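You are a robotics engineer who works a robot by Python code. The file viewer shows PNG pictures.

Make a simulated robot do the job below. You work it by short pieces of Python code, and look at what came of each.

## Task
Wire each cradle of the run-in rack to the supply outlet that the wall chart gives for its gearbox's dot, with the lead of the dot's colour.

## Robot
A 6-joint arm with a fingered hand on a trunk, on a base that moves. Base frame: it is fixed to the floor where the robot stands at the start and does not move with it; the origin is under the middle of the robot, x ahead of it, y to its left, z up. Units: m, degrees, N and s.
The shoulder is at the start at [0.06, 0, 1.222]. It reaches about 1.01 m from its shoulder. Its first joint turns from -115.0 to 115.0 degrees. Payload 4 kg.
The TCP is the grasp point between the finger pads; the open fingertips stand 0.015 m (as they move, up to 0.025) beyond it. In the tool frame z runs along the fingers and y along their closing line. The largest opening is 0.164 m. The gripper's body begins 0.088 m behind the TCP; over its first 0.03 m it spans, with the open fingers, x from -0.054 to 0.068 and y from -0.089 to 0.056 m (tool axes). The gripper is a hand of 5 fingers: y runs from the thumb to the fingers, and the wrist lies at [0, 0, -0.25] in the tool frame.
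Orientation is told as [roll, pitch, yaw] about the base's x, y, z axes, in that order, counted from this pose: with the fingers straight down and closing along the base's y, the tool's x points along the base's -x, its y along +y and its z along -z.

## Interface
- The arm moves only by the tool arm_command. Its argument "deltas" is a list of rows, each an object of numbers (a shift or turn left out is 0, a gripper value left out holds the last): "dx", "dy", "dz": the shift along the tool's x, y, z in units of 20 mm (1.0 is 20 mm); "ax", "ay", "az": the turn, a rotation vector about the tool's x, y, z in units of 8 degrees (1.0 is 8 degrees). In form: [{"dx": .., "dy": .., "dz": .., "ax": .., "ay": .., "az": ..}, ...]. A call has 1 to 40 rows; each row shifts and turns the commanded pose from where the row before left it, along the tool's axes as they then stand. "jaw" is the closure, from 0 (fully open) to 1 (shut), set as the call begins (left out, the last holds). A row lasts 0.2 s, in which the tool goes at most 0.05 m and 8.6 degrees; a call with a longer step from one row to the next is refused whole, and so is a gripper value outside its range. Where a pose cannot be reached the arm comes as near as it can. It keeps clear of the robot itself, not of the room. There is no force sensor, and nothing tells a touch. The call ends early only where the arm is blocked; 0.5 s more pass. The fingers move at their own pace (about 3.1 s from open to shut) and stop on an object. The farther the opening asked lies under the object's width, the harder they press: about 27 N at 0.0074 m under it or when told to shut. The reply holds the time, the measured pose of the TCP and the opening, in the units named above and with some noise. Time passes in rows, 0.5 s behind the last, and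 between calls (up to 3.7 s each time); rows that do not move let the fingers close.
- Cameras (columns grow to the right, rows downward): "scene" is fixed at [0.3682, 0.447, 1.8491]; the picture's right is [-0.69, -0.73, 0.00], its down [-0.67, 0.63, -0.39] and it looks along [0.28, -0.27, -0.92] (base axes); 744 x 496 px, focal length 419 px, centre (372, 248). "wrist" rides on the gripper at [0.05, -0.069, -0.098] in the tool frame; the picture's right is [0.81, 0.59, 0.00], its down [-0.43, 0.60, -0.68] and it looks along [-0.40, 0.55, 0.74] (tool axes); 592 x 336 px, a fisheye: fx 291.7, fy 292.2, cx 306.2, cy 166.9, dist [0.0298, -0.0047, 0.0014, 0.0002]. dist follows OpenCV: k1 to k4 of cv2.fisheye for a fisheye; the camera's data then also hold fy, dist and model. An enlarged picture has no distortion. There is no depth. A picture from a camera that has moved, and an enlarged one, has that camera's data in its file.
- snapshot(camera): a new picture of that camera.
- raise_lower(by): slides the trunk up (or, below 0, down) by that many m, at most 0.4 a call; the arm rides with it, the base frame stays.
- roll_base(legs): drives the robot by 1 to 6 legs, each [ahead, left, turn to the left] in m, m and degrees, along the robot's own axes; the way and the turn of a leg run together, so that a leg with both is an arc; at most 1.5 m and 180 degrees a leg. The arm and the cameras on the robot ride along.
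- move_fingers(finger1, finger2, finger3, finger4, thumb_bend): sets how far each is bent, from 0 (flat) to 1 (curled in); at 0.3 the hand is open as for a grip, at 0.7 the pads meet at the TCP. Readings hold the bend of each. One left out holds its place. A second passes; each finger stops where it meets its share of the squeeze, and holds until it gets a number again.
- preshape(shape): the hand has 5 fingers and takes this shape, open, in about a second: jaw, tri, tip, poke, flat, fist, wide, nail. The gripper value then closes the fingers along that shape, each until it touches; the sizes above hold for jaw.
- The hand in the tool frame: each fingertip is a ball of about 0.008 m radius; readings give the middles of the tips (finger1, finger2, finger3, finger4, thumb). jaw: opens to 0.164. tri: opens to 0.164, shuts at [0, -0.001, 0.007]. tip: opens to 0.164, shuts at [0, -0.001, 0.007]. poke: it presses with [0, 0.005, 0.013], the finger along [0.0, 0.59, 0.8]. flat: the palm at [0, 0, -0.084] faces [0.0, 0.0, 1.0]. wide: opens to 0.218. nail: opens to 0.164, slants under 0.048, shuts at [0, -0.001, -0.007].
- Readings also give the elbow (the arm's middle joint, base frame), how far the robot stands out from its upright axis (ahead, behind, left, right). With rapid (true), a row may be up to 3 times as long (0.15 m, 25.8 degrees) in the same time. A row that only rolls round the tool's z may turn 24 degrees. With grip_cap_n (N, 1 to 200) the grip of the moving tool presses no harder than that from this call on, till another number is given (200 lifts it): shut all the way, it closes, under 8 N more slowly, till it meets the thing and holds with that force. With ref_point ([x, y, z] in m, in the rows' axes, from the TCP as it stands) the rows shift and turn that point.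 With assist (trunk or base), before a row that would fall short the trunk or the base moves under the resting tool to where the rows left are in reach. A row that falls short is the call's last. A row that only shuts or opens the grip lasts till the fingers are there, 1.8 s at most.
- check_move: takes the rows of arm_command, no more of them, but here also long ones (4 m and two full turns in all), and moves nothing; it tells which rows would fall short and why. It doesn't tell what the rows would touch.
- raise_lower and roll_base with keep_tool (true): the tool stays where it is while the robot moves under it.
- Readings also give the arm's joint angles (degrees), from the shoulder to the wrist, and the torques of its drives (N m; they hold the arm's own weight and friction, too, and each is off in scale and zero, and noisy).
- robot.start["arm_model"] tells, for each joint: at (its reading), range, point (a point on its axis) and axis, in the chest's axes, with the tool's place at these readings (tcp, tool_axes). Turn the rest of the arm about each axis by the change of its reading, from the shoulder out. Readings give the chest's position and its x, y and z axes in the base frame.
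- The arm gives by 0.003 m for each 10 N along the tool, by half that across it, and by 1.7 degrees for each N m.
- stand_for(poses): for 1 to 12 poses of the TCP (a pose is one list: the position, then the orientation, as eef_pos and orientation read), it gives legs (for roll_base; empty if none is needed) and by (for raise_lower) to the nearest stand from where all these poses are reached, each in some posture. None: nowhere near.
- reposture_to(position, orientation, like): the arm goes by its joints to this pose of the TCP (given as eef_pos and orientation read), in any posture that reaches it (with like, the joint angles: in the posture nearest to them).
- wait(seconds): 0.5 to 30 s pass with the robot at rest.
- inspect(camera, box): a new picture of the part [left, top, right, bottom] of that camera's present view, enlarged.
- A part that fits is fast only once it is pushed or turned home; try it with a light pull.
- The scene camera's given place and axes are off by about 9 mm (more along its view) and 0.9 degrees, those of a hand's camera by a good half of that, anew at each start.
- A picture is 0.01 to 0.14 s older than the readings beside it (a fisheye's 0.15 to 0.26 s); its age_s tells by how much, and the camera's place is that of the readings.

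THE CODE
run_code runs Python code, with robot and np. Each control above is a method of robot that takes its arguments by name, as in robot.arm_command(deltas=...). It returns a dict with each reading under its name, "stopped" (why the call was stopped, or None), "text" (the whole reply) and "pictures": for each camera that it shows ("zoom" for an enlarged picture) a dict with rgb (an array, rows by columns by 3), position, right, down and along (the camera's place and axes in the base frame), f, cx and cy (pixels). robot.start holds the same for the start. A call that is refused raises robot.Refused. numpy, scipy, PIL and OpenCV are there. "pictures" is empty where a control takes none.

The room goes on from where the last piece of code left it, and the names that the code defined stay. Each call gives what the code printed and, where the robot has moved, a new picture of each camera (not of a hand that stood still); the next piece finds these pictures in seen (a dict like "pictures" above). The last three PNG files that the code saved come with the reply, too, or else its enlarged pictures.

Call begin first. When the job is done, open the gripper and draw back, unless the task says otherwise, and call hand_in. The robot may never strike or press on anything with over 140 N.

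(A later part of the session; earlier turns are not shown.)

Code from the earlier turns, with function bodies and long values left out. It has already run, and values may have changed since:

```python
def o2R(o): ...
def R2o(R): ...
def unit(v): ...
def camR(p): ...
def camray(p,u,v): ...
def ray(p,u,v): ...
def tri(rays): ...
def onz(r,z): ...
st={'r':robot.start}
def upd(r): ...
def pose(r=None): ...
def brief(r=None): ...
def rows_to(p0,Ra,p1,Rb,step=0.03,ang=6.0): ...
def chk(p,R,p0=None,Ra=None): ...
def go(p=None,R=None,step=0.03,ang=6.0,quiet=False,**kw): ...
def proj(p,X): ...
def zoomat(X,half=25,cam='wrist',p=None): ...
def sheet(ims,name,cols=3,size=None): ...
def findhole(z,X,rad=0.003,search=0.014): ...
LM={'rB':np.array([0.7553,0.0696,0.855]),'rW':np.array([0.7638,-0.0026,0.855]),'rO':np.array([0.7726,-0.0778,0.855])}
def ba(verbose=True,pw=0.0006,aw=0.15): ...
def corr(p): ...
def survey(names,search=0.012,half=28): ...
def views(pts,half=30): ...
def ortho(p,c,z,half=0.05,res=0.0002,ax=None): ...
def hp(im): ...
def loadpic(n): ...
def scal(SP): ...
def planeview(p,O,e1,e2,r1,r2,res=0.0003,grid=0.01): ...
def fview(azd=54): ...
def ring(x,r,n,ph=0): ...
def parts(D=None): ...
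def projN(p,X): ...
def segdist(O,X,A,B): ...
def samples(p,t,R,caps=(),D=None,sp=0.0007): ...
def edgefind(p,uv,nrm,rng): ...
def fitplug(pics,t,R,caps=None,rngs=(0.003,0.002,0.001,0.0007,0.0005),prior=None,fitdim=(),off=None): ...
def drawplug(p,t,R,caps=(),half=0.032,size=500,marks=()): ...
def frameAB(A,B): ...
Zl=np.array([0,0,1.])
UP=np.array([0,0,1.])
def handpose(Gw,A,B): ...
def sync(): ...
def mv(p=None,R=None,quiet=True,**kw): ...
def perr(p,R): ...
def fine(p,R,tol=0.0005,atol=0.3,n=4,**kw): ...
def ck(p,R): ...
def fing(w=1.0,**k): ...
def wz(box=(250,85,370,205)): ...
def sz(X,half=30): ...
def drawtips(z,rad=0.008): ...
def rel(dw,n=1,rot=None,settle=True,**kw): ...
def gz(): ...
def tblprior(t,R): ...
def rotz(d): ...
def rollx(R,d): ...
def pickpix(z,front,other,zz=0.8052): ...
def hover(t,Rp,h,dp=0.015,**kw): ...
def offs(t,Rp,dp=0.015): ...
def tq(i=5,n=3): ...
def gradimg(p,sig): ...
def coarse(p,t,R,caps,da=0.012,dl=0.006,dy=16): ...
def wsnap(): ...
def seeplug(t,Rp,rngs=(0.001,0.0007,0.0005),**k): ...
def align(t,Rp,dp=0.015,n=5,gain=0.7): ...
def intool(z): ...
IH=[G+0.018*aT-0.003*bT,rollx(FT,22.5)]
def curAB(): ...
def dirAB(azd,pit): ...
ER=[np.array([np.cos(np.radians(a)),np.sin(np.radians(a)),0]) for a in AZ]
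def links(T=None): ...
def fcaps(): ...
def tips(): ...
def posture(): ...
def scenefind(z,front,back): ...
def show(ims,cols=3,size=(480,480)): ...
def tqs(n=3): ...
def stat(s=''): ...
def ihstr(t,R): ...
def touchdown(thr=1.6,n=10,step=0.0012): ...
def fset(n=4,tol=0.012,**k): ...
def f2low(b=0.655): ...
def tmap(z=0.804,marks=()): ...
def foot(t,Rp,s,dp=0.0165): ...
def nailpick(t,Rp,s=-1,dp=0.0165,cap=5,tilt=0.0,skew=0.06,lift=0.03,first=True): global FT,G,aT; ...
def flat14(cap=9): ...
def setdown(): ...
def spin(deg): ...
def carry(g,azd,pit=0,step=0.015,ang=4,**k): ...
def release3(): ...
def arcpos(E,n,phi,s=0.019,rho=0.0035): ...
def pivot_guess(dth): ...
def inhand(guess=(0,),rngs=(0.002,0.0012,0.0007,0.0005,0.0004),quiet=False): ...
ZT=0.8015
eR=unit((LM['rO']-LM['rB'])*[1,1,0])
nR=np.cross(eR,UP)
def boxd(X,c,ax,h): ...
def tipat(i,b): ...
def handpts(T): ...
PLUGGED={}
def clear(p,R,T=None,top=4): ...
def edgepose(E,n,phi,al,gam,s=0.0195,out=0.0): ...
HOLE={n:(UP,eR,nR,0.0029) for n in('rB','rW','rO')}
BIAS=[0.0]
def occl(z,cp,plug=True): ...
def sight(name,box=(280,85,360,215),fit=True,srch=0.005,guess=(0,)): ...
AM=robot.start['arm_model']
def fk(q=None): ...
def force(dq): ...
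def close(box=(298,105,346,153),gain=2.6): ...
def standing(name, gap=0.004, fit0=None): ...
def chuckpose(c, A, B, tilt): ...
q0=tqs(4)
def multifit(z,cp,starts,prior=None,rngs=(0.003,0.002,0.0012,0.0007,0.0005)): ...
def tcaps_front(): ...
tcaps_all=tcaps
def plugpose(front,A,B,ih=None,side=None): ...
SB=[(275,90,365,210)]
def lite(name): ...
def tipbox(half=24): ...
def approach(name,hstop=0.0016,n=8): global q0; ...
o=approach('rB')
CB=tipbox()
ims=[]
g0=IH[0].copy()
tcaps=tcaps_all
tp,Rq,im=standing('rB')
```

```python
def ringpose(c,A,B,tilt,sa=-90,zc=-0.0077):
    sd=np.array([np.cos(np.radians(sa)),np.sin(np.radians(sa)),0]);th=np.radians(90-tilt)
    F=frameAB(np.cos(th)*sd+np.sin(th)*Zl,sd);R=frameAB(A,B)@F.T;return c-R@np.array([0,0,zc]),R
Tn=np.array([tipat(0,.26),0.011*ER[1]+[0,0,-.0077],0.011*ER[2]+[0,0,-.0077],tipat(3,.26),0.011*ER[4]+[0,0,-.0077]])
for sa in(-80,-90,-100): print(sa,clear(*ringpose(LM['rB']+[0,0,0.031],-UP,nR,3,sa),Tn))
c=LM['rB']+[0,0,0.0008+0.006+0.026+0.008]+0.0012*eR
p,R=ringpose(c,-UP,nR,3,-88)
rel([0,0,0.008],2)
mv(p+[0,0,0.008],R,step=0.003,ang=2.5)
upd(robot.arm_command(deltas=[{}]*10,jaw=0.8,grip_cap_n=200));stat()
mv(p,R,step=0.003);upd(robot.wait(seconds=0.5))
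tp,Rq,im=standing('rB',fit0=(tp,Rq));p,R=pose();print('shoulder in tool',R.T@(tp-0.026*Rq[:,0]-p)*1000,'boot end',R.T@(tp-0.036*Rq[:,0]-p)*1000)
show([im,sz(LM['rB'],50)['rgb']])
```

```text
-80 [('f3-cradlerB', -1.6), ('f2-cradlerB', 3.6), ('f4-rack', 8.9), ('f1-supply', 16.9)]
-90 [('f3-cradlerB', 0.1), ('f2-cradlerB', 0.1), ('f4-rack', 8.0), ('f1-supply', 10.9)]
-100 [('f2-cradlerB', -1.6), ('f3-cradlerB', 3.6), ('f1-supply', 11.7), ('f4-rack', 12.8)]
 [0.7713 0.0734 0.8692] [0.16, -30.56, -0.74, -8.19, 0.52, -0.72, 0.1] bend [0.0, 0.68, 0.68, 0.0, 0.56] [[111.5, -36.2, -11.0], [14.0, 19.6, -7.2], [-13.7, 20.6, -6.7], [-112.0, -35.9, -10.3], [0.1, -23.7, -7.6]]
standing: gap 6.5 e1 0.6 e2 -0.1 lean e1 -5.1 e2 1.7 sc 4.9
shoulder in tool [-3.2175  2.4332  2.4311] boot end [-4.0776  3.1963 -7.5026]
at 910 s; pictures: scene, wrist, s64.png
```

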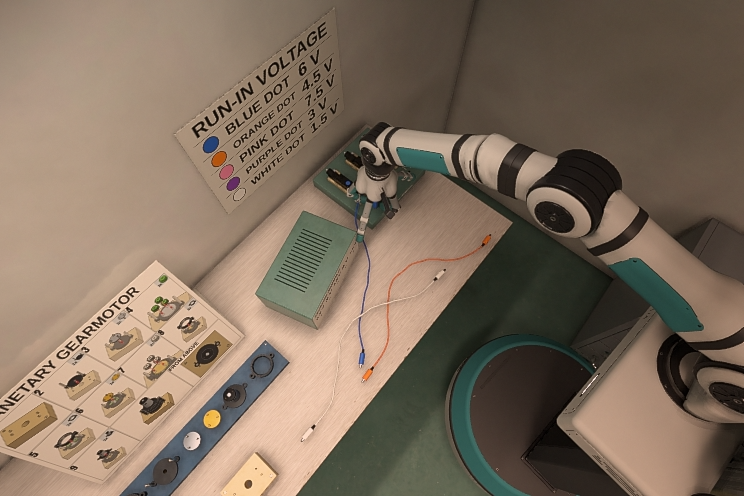

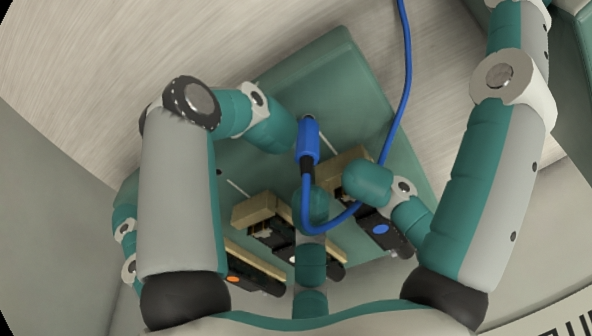

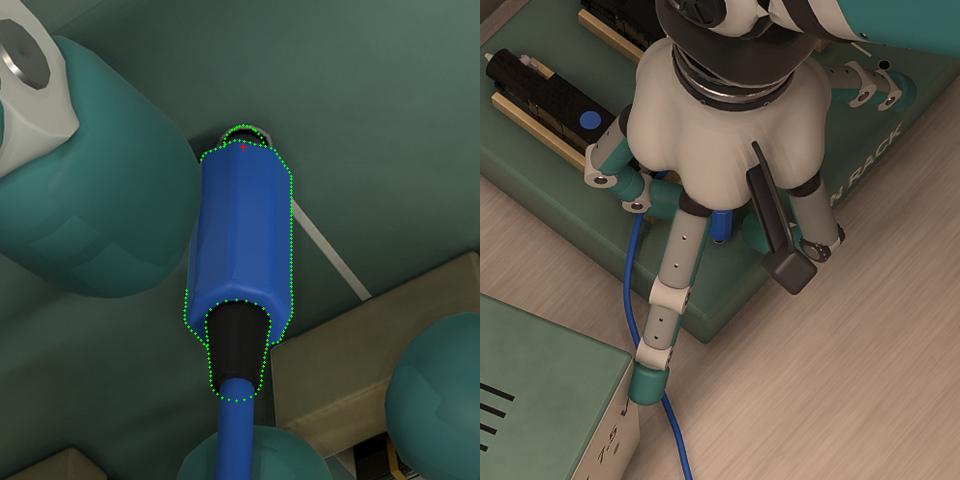

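```python
p,R=pose();rel(R@np.array([-0.0015,0.0023,0.0015]))
tp,Rq,im=standing('rB',fit0=(tp,Rq));p,R=pose();print('shoulder in tool',R.T@(tp-0.026*Rq[:,0]-p)*1000)
q0=tqs(4)
upd(robot.arm_command(deltas=[{}]*5,jaw=0.92));ims=[im,wz()['rgb']]
upd(robot.arm_command(deltas=[{}]*8,jaw=1.0,grip_cap_n=12));stat();print(st['r']['opening'],force(tqs(3)-q0))
tp,Rq,im=standing('rB',fit0=(tp,Rq));ims+=[im,wz()['rgb'],sz(LM['rB'],30)['rgb']]
show(ims)
```

```text
standing: gap 6.1 e1 0.3 e2 -0.1 lean e1 -4.9 e2 1.7 sc 4.8
shoulder in tool [-2.0407  0.2825  2.4506]
 [0.7725 0.0735 0.8634] [0.39, -29.86, -0.61, -7.71, 0.12, -0.4, -0.22] bend [0.26, 0.74, 0.75, 0.25, 0.63] [[89.0, -28.8, 4.9], [6.4, 9.1, -8.2], [-5.7, 6.0, -7.2], [-91.2, -29.3, 5.3], [0.4, -9.6, -8.1]]
0.0028 [2.0508 4.8725 0.26  ]
standing: gap 7.9 e1 -0.8 e2 1.2 lean e1 2.5 e2 -0.2 sc 5.0
at 920 s; pictures: scene, wrist, s65.png
```

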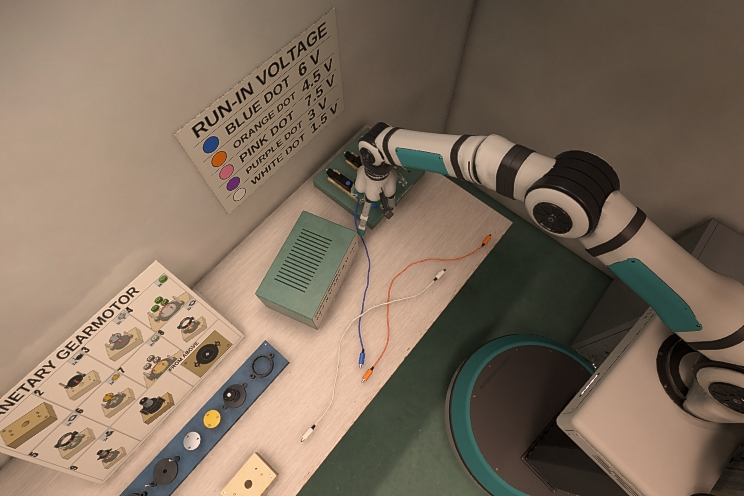

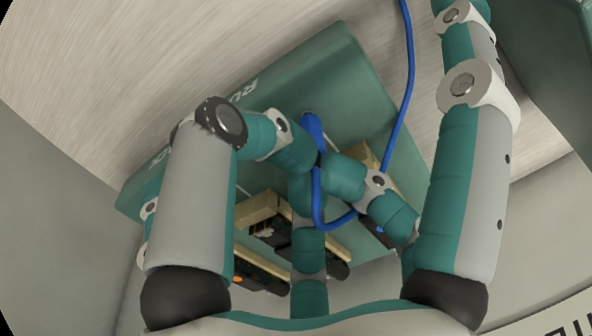

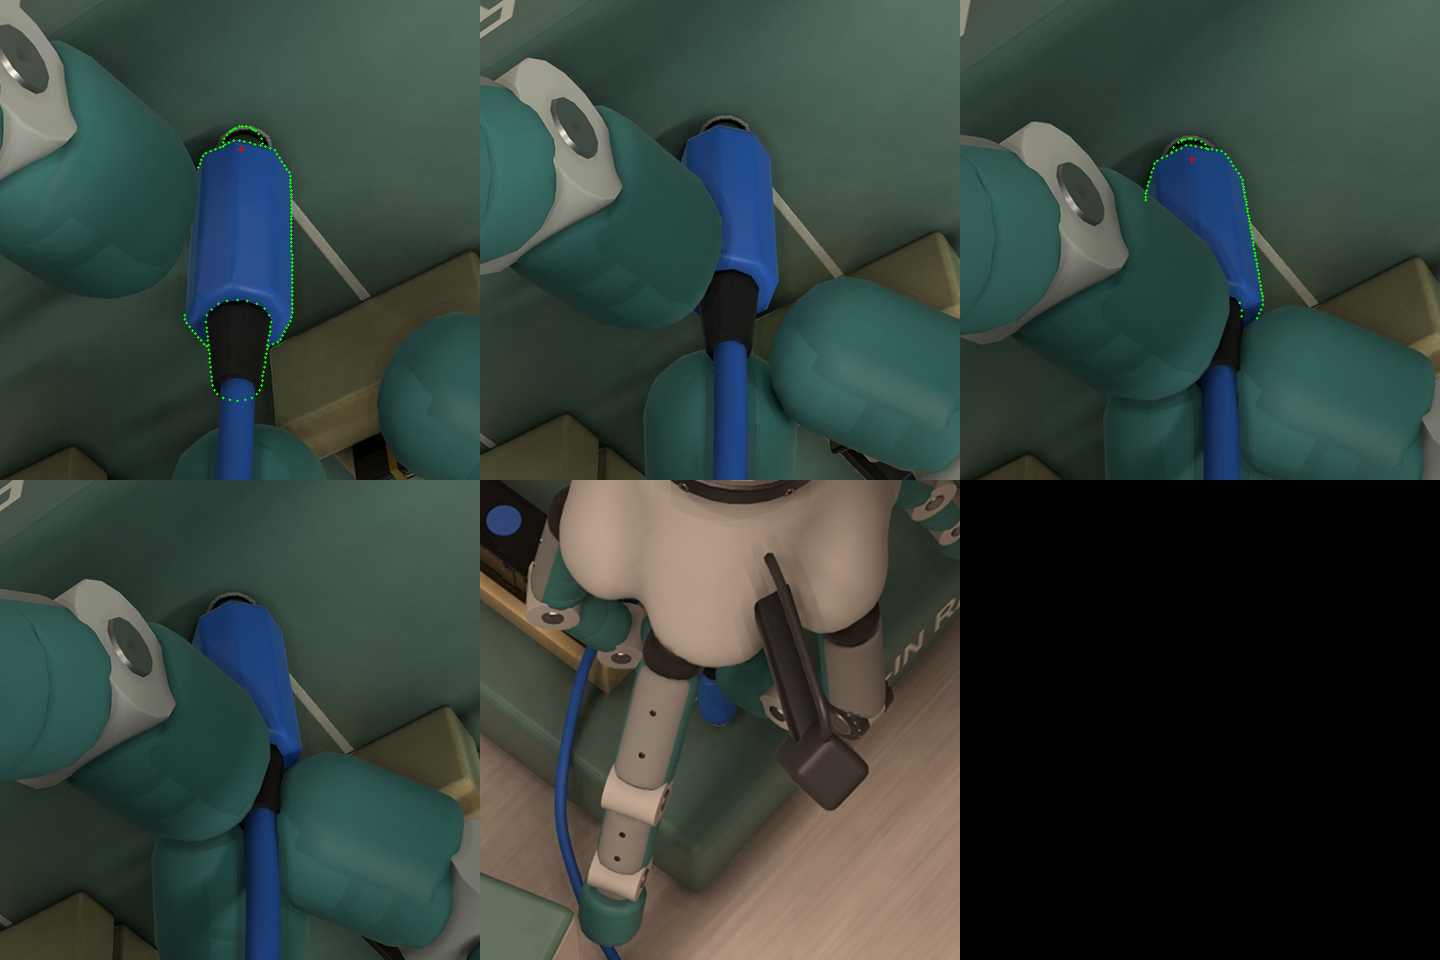

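```python
import inspect as _i
stat()
```

```text
o2R (o)
R2o (R)
unit (v)
camR (p)
camray (p, u, v)
ray (p, u, v)
tri (rays)
onz (r, z)
upd (r)
pose (r=None)
brief (r=None)
rows_to (p0, Ra, p1, Rb, step=0.03, ang=6.0)
chk (p, R, p0=None, Ra=None)
go (p=None, R=None, step=0.03, ang=6.0, quiet=False, **kw)
proj (p, X)
zoomat (X, half=25, cam='wrist', p=None)
sheet (ims, name, cols=3, size=None)
findhole (z, X, rad=0.003, search=0.014)
survey (names, search=0.012, half=28)
ba (verbose=True, pw=0.0006, aw=0.15)
corr (p)
views (pts, half=30)
ortho (p, c, z, half=0.05, res=0.0002, ax=None)
hp (im)
loadpic (n)
scal (SP)
planeview (p, O, e1, e2, r1, r2, res=0.0003, grid=0.01)
fview (azd=54)
ring (x, r, n, ph=0)
parts (D=None)
projN (p, X)
segdist (O, X, A, B)
samples (p, t, R, caps=(), D=None, sp=0.0007)
edgefind (p, uv, nrm, rng)
fitplug (pics, t, R, caps=None, rngs=(0.003, 0.002, 0.001, 0.0007, 0.0005), prior=None, fitdim=(), off=None)
drawplug (p, t, R, caps=(), half=0.032, size=500, marks=())
frameAB (A, B)
tmap (z=0.804, marks=())
handpose (Gw, A, B)
sync ()
mv (p=None, R=None, quiet=True, **kw)
perr (p, R)
fine (p, R, tol=0.0005, atol=0.3, n=4, **kw)
ck (p, R)
fing (w=1.0, **k)
tips ()
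wz (box=(250, 85, 370, 205))
sz (X, half=30)
drawtips (z, rad=0.008)
rel (dw, n=1, rot=None, settle=True, **kw)
show (ims, cols=3, size=(480, 480))
gz ()
stat (s='')
fcaps ()
tblprior (t, R)
seeplug (t, Rp, rngs=(0.001, 0.0007, 0.0005), **k)
rotz (d)
rollx (R, d)
pickpix (z, front, other, zz=0.8052)
hover (t, Rp, h, dp=0.015, **kw)
offs (t, Rp, dp=0.015)
align (t, Rp, dp=0.015, n=5, gain=0.7)
tq (i=5, n=3)
touchdown (thr=1.6, n=10, step=0.0012)
gradimg (p, sig)
coarse (p, t, R, caps, da=0.012, dl=0.006, dy=16)
wsnap ()
intool (z)
tcaps ()
ihstr (t, R)
inhand (guess=(0,), rngs=(0.002, 0.0012, 0.0007, 0.0005, 0.0004), quiet=False)
curAB ()
dirAB (azd, pit)
links (T=None)
posture ()
scenefind (z, front, back)
tqs (n=3)
fset (n=4, tol=0.012, **k)
nailpick (t, Rp, s=-1, dp=0.0165, cap=5, tilt=0.0, skew=0.06, lift=0.03, first=True)
setdown ()
f2low (b=0.655)
foot (t, Rp, s, dp=0.0165)
flat14 (cap=9)
spin (deg)
carry (g, azd, pit=0, step=0.015, ang=4, **k)
release3 ()
arcpos (E, n, phi, s=0.019, rho=0.0035)
pivot_guess (dth)
boxd (X, c, ax, h)
tipat (i, b)
handpts (T)
clear (p, R, T=None, top=4)
plugpose (front, A, B, ih=None, side=None)
edgepose (E, n, phi, al, gam, s=0.0195, out=0.0)
occl (z, cp, plug=True)
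sight (name, box=(280, 85, 360, 215), fit=True, srch=0.005, guess=(0,))
fk (q=None)
force (dq)
close (box=(298, 105, 346, 153), gain=2.6)
lite (name)
chuckpose (c, A, B, tilt)
multifit (z, cp, starts, prior=None, rngs=(0.003, 0.002, 0.0012, 0.0007, 0.0005))
tcaps_front ()
tcaps_all ()
tipbox (half=24)
approach (name, hstop=0.0016, n=8)
ringpose (c, A, B, tilt, sa=-90, zc=-0.0077)
 [0.7725 0.0735 0.8635] [0.63, -29.89, -0.89, -8.0, 0.1, -0.43, -0.22] bend [0.26, 0.74, 0.75, 0.25, 0.63] [[89.0, -28.8, 4.9], [6.4, 9.1, -8.2], [-5.7, 6.0, -7.2], [-91.3, -29.1, 5.6], [0.4, -9.6, -8.1]]
at 920 s; pictures: none, as the robot has not moved
```

```python
tp,Rq,im=standing('rB',fit0=(tp,Rq))
show([im,wsnap()['rgb']],cols=2,size=(600,600))
print(pose()[0],R2o(pose()[1]),force(tqs(3)-q0))
```

```text
standing: gap 8.1 e1 -0.8 e2 1.3 lean e1 2.5 e2 -0.2 sc 5.1
[0.7721 0.0735 0.8705] [  3.   -0.2 -81.9] [2.0934 4.9507 0.3021]
at 921 s; pictures: scene, wrist, s66.png
```

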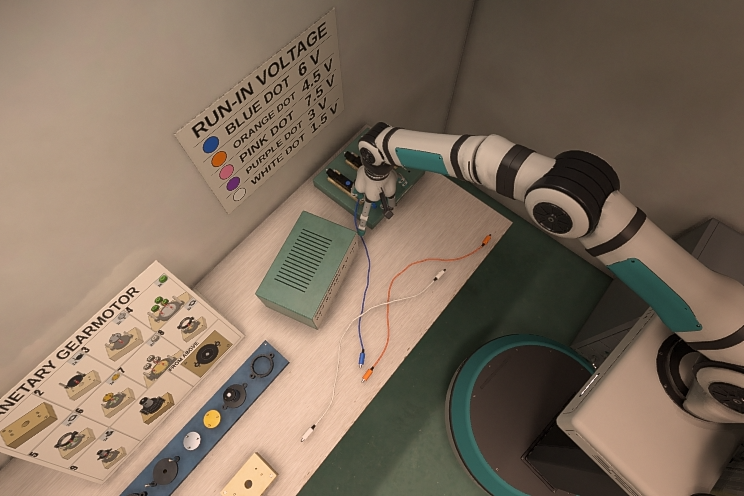

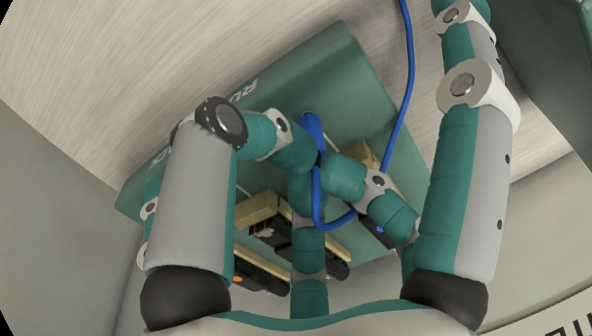

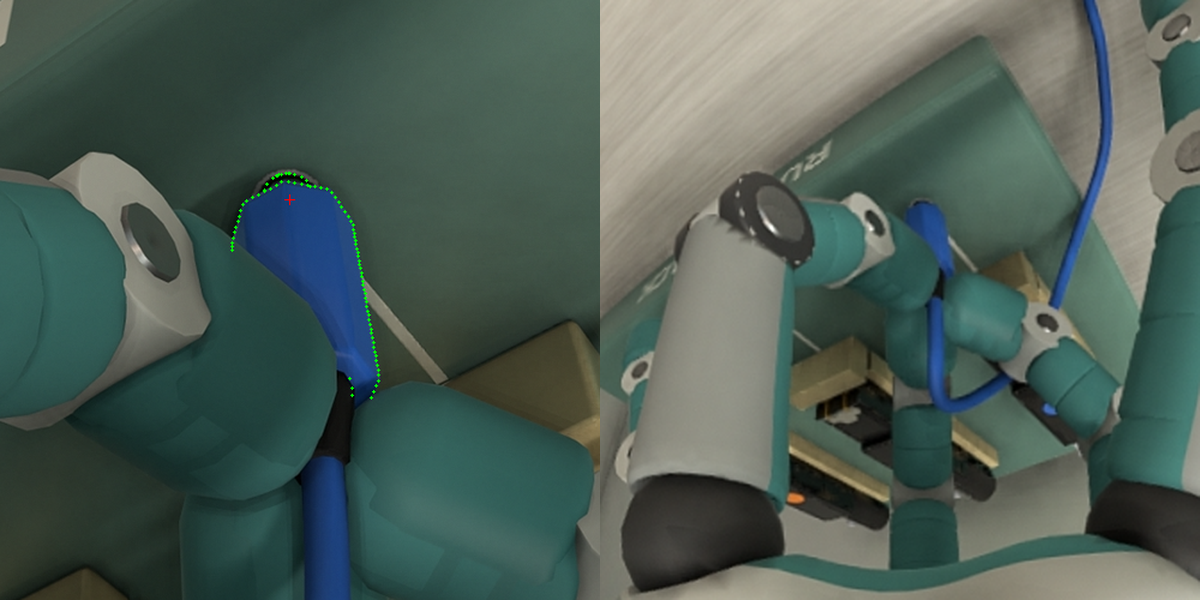

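```python
p,R=pose();print(clear(p,R,top=6));print(clear(p-0.012*UP,R,top=6))
upd(robot.arm_command(deltas=[{}]*2,jaw=1.0,grip_cap_n=20));tips();print(st['r']['opening'])
q0=tqs(4);ims=[]
for i in range(5):
    rel([0,0,-0.0015]+(0.0003*eR if i<2 else 0*eR))
    f=force(tqs(3)-q0);print(np.round(pose()[0],4),'F',np.round(f,1),st['r']['opening']);tips()
    tp,Rq,im=standing('rB',fit0=(tp,Rq));ims.append(im)
    if f[2]>25: break
show(ims)
```

```text
[('f2-cradlerB', 8.0), ('f3-cradlerB', 8.6), ('f1-supply', 14.4), ('f4-rack', 16.9), ('f3-rack', 31.2), ('th-rack', 31.3)]
[('f2-cradlerB', -1.8), ('f3-cradlerB', -0.5), ('f4-rack', 4.9), ('f1-supply', 14.4), ('f3-rack', 19.2), ('th-rack', 19.3)]
bend [0.26, 0.74, 0.75, 0.26, 0.63] [[89.0, -28.8, 4.9], [6.4, 9.1, -8.2], [-5.7, 6.0, -7.2], [-89.7, -29.5, 5.2], [0.2, -9.2, -7.9]]
0.0028
[0.7722 0.0737 0.8704] F [-0.4  0.   2.4] 0.0023
bend [0.26, 0.74, 0.75, 0.27, 0.93] [[89.0, -28.8, 4.9], [5.3, 8.6, -6.9], [-5.8, 5.0, -7.0], [-89.1, -29.5, 5.4], [0.2, -9.2, -7.9]]
standing: gap 7.9 e1 -0.7 e2 1.0 lean e1 2.6 e2 0.6 sc 4.9
[0.7729 0.0734 0.8711] F [-0.5  0.6  5.4] 0.0026
bend [0.26, 0.74, 0.75, 0.27, 0.94] [[89.0, -28.8, 4.9], [5.3, 8.6, -6.9], [-5.8, 5.0, -7.0], [-89.1, -29.5, 5.4], [0.2, -9.2, -7.9]]
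standing: gap 7.6 e1 -1.6 e2 1.2 lean e1 1.9 e2 2.0 sc 5.0
[0.7732 0.0735 0.8707] F [-0.6  0.6  6.8] 0.0026
bend [0.26, 0.74, 0.75, 0.27, 0.94] [[89.0, -28.8, 4.9], [5.3, 8.6, -6.9], [-4.8, 6.0, -7.0], [-89.1, -29.5, 5.4], [0.2, -9.2, -7.9]]
standing: gap 7.5 e1 -1.6 e2 1.2 lean e1 2.2 e2 1.8 sc 4.9
[0.7727 0.0746 0.8703] F [-0.4  0.3  8. ] 0.0028
bend [0.26, 0.74, 0.75, 0.27, 0.94] [[89.0, -28.8, 4.9], [5.3, 8.6, -6.9], [-4.8, 6.0, -7.0], [-89.1, -29.5, 5.4], [0.2, -9.2, -7.9]]
standing: gap 9.2 e1 -0.3 e2 0.3 lean e1 3.5 e2 -0.1 sc 5.1
[0.7733 0.0735 0.8694] F [-0.7 -0.   9.7] 0.0031
bend [0.26, 0.74, 0.75, 0.27, 0.94] [[89.0, -28.8, 4.9], [5.3, 8.6, -6.9], [-4.8, 6.0, -7.0], [-89.1, -29.5, 5.4], [0.2, -9.2, -7.9]]
standing: gap 10.5 e1 -0.8 e2 1.1 lean e1 4.2 e2 -0.4 sc 4.7
at 936 s; pictures: scene, wrist, s67.png
```

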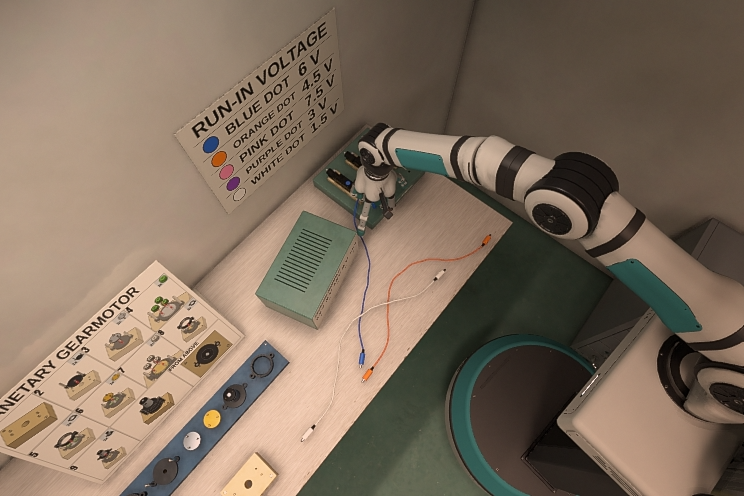

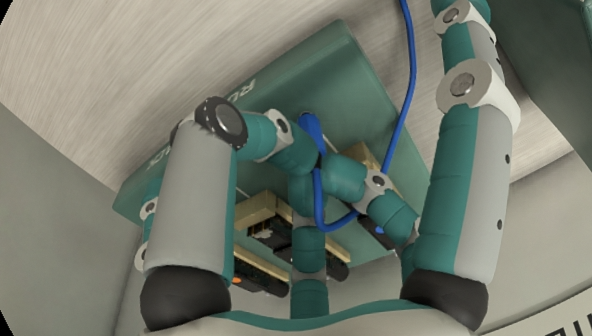

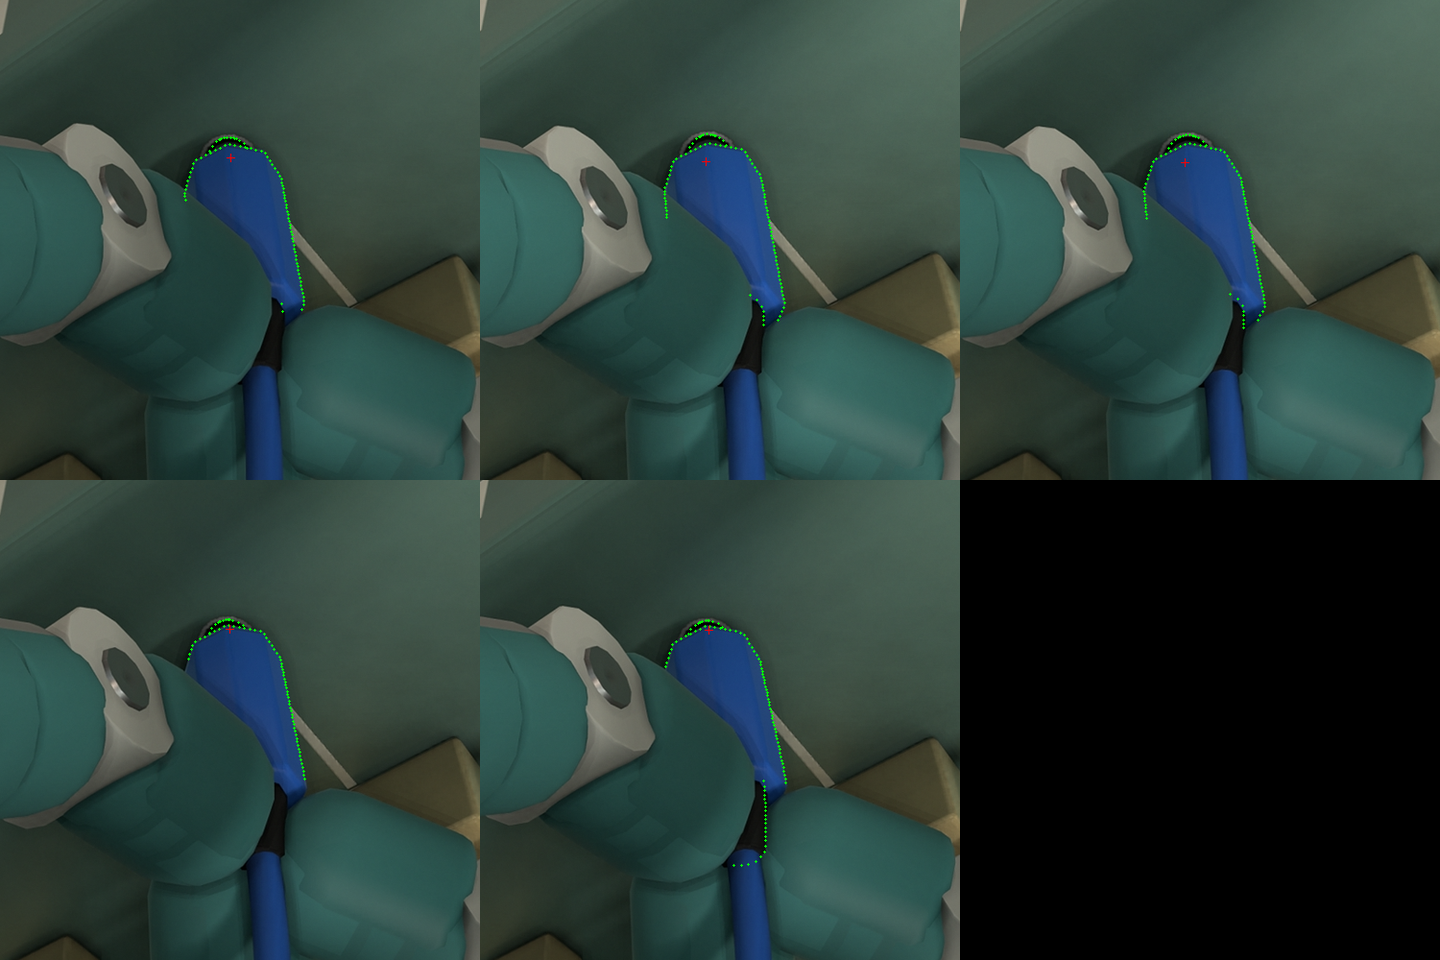

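```python
ims=[]
for i in range(8):
    rel([0,0,-0.002])
    f=force(tqs(3)-q0);print(np.round(pose()[0],4),'F',np.round(f,1),st['r']['opening'],end=' ');tips()
    ims.append(wz((265,95,365,195))['rgb'])
    if f[2]>24 or pose()[0][2]<0.863: break
show(ims,cols=4,size=(440,440))
```

```text
[0.7747 0.0752 0.8679] F [-1.  -0.3 13.1] 0.0034 bend [0.26, 0.74, 0.75, 0.27, 0.95] [[89.0, -28.8, 4.9], [5.3, 9.2, -7.5], [-4.8, 6.0, -7.0], [-89.1, -29.5, 5.4], [0.5, -9.0, -9.3]]
[0.7756 0.0746 0.8679] F [-1.4 -0.3 15.8] 0.0038 bend [0.26, 0.74, 0.75, 0.27, 0.95] [[89.0, -28.8, 4.9], [5.3, 9.2, -7.5], [-4.4, 4.9, -7.5], [-89.1, -29.5, 5.4], [0.5, -9.0, -9.3]]
[0.7743 0.0744 0.8649] F [-1.4 -0.  16.7] 0.0039 bend [0.26, 0.74, 0.75, 0.27, 0.95] [[89.0, -28.8, 4.9], [5.3, 9.2, -7.5], [-4.4, 4.9, -7.5], [-89.1, -29.5, 5.4], [0.5, -9.0, -9.3]]
[0.7731 0.0732 0.8639] F [-1.4  0.3 15.9] 0.004 bend [0.26, 0.74, 0.75, 0.27, 0.95] [[89.0, -28.8, 4.9], [5.3, 9.2, -7.5], [-4.4, 4.9, -7.5], [-89.1, -29.5, 5.4], [0.5, -10.2, -8.6]]
[0.7731 0.0733 0.8638] F [-2.2 -0.3 18.3] 0.004 bend [0.26, 0.74, 0.75, 0.27, 0.95] [[89.0, -28.8, 4.9], [5.3, 9.2, -7.5], [-4.4, 4.9, -7.5], [-89.1, -29.5, 5.4], [0.5, -10.2, -8.6]]
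[0.7733 0.0733 0.8635] F [-2.7 -0.5 21.4] 0.0049 bend [0.26, 0.74, 0.75, 0.27, 0.96] [[89.0, -28.8, 4.9], [5.3, 9.2, -7.5], [-4.4, 4.9, -7.5], [-89.1, -29.5, 5.4], [0.5, -10.2, -8.6]]
[0.7749 0.0735 0.8631] F [-3.2 -0.6 23.1] 0.0054 bend [0.26, 0.74, 0.75, 0.27, 0.96] [[89.0, -28.8, 4.9], [5.3, 9.2, -7.5], [-4.4, 4.9, -7.5], [-89.1, -29.5, 5.4], [0.5, -10.2, -8.6]]
[0.7751 0.0733 0.8627] F [-3.8 -0.5 26.7] 0.0061 bend [0.26, 0.75, 0.75, 0.27, 0.96] [[89.0, -28.8, 4.9], [5.3, 9.2, -7.5], [-4.4, 4.9, -7.5], [-89.1, -29.5, 5.4], [0.4, -9.9, -9.9]]
at 956 s; pictures: scene, wrist, s68.png
```

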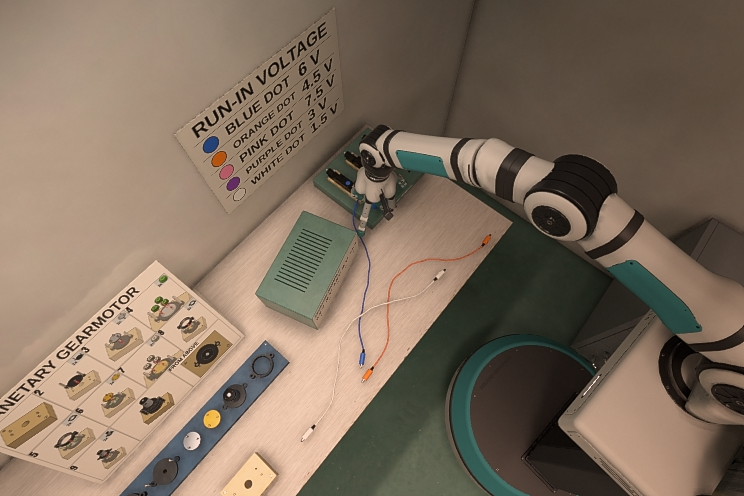

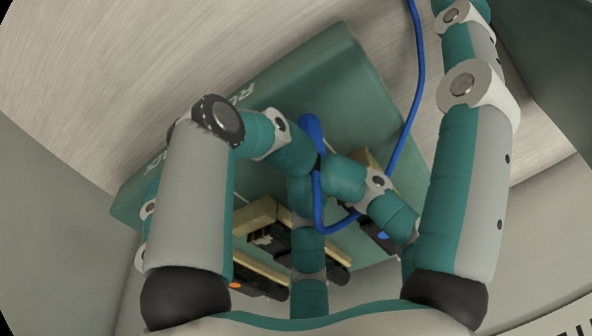

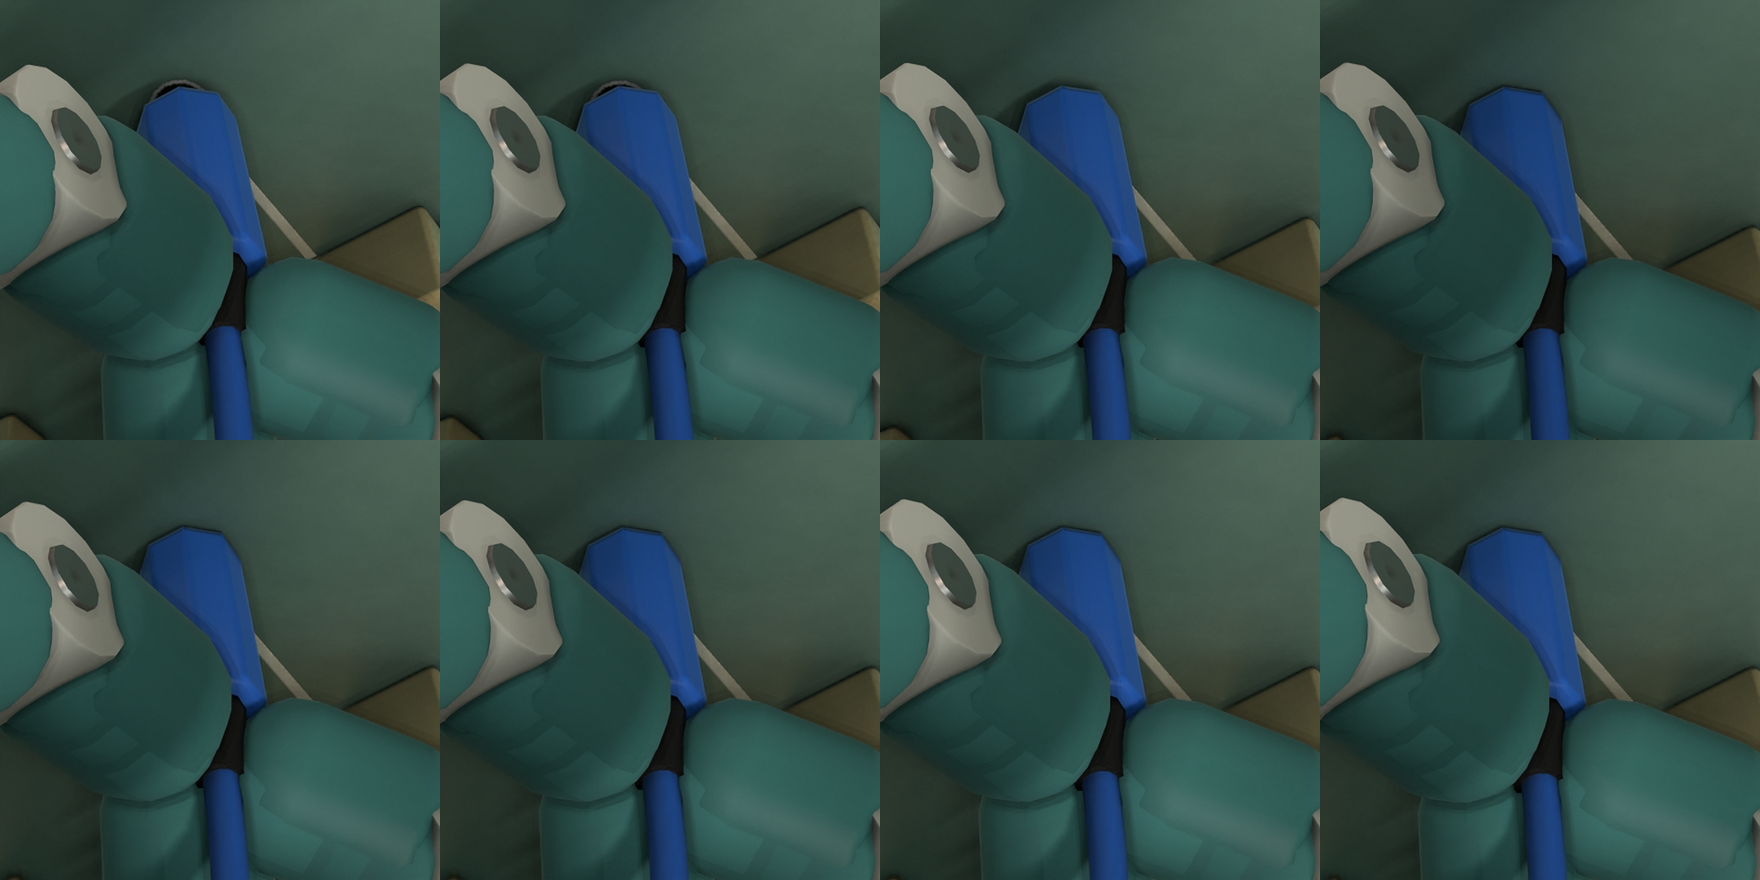

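```python
ims=[]
rel([0,0,0.007],2);f=force(tqs(3)-q0);print(np.round(pose()[0],4),'F',np.round(f,1),st['r']['opening'])
for i in range(5):
    if f[2]<-3: break
    rel([0,0,0.0015]);f=force(tqs(3)-q0);print(np.round(pose()[0],4),'F',np.round(f,1),st['r']['opening'])
ims.append(wz((265,95,365,195))['rgb'])
rel([0,0,-0.0012])
upd(robot.arm_command(deltas=[{}]*4,jaw=0.84,grip_cap_n=200));upd(robot.wait(seconds=0.5));stat();print(st['r']['opening'])
ims.append(wz((265,95,365,195))['rgb']);ims.append(wz((230,80,410,260))['rgb'])
show(ims)
```

```text
[0.7751 0.0735 0.863 ] F [-3.5 -1.5 17.2] 0.0057
[0.7749 0.0735 0.8631] F [-2.1 -0.6 15.4] 0.0055
[0.7746 0.0735 0.8633] F [-1.3 -0.5 11.7] 0.0051
[0.7737 0.0737 0.8637] F [-0.9 -0.5  9.6] 0.0048
[0.7739 0.0737 0.8638] F [-2.6 -0.6  8.5] 0.0045
[0.7737 0.074  0.864 ] F [-1.5 -1.4  6.5] 0.0042
 [0.7746 0.0707 0.852 ] [-4.67, -30.6, -1.21, -6.44, 1.67, 0.65, -0.2] bend [0.1, 0.7, 0.7, 0.0, 0.58] [[107.2, -34.7, -5.1], [12.3, 16.9, -6.7], [-12.2, 17.0, -7.2], [-111.6, -37.2, -11.3], [0.6, -22.7, -7.5]]
0.0263
at 974 s; pictures: scene, wrist, s69.png
```

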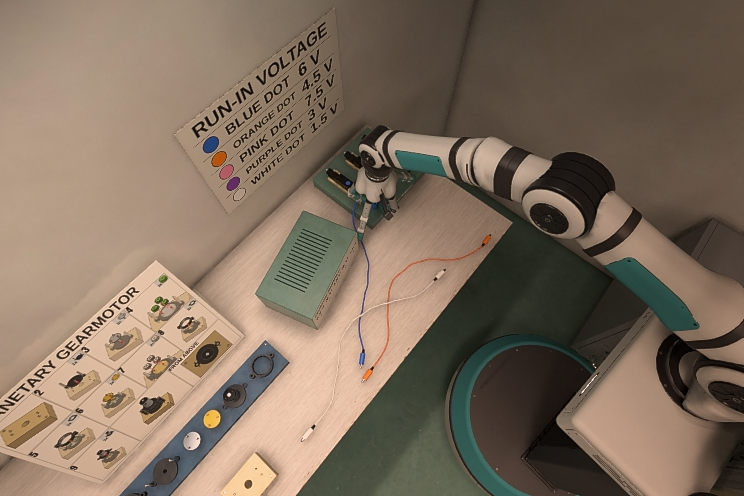

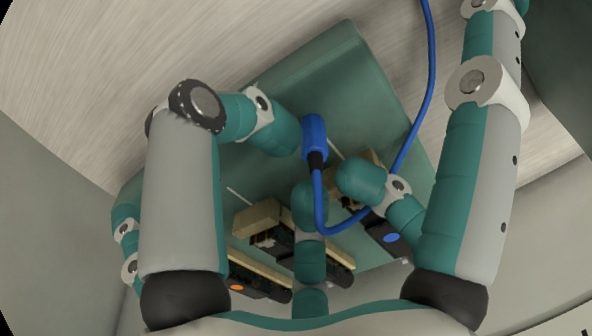

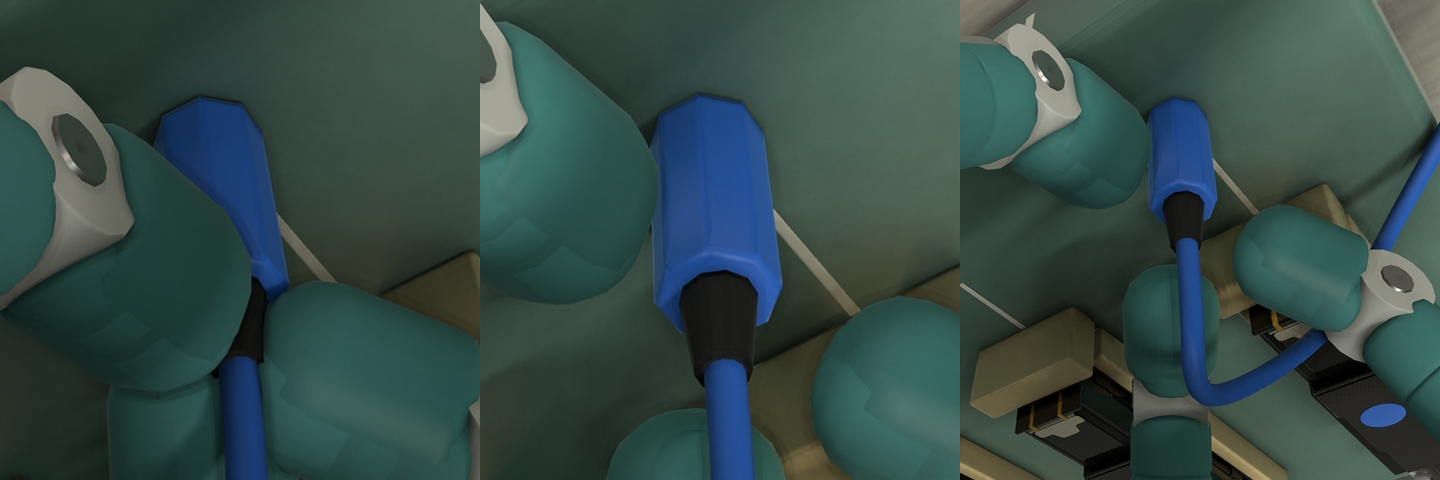

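```python
p,R=pose();print(clear(p,R,top=5),np.round(force(tqs(2)-q0),1))
fset(3,finger1=0.3);stat();p,R=pose();print(clear(p,R,top=5),np.round(force(tqs(2)-q0),1))
rel([0,0,0.012],3);stat();print(np.round(force(tqs(2)-q0),1))
PLUGGED['rB']=(LM['rB']+BIAS[0]*UP,UP)
```

```text
[('f2-cradlerB', -5.6), ('f3-cradlerB', -3.1), ('f1-supply', -1.5), ('th-rack', 18.4), ('f3-cradlerW', 18.4)] [ 6.6 -7.8 -2.7]
 [0.7746 0.0745 0.8538] [0.42, -29.59, -0.72, -7.3, 0.08, -0.03, -0.17] bend [0.3, 0.7, 0.7, 0.0, 0.58] [[85.2, -28.0, 6.9], [12.3, 16.9, -6.7], [-12.2, 17.0, -7.2], [-111.6, -37.2, -11.3], [0.6, -22.7, -7.5]]
[('f2-cradlerB', -4.1), ('f3-cradlerB', -3.8), ('f1-supply', 18.2), ('th-rack', 20.3), ('f2-rack', 21.5)] [ 1.8  0.4 -0.1]
 [0.7745 0.0737 0.8651] [0.53, -29.41, -1.06, -7.37, 0.07, -0.04, -0.2] bend [0.3, 0.7, 0.7, 0.0, 0.58] [[85.2, -28.0, 6.9], [12.3, 16.9, -6.7], [-12.2, 17.0, -7.2], [-111.6, -37.2, -11.3], [0.6, -22.7, -7.5]]
[ 2.   0.4 -0.3]
at 982 s; pictures: scene, wrist
```

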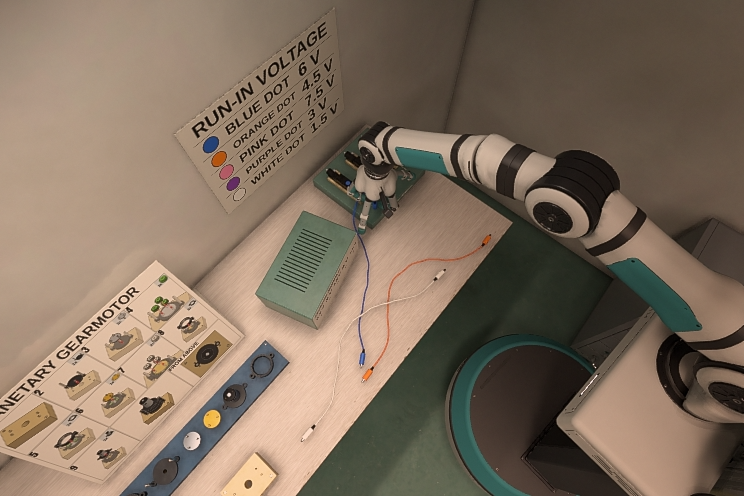

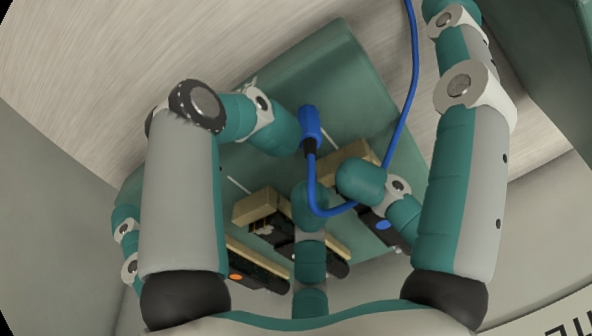

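```python
ims=[]
for i in range(3):
    rel([0,0,0.015],3);print(np.round(force(tqs(1)-q0),1));ims.append(wz((220,40,440,260))['rgb'])
show(ims)
```

```text
[ 1.9  0.6 -0.5]
[1.9 0.5 0.1]
[ 2.   0.3 -0. ]
at 988 s; pictures: scene, wrist, s70.png
```

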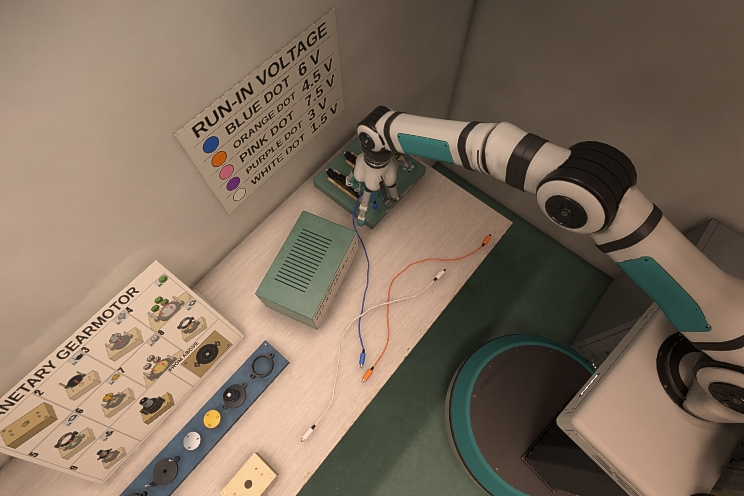

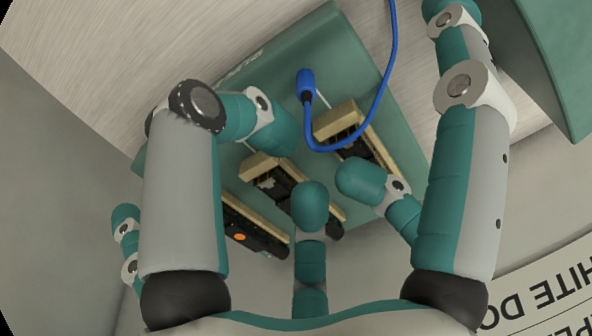

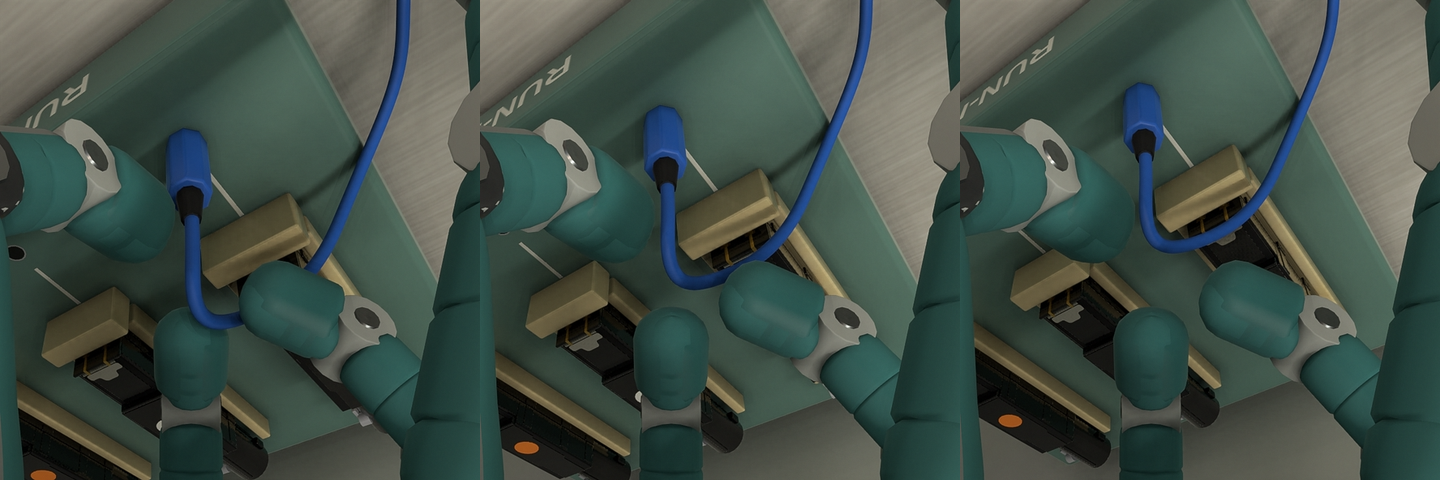

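```python
rel([0,0,0.05],4)
p,R=pose();mv([0.62,-0.2,1.0],R);upd(robot.wait(seconds=0.5));print(st['r']['joint angles'])
tmap()
print(AM['range'] if 'range' in AM else AM.keys(), ZT, ER)
```

```text
[20.3, 37.9, 0.0, 91.9, 1.9, 47.4, -29.5]
[[-112.0, 112.0], [-18.0, 155.0], [0.0, 0.0], [2.0, 147.0], [-164.0, 164.0], [-81.0, 81.0], [-172.0, 172.0]] 0.8015 [array([ 0.9511, -0.309 ,  0.    ]), array([0.5878, 0.809 , 0.    ]), array([-0.5878,  0.809 ,  0.    ]), array([-0.9511, -0.309 ,  0.    ]), array([-0., -1.,  0.])]
at 993 s; pictures: scene, wrist, s71.png
```

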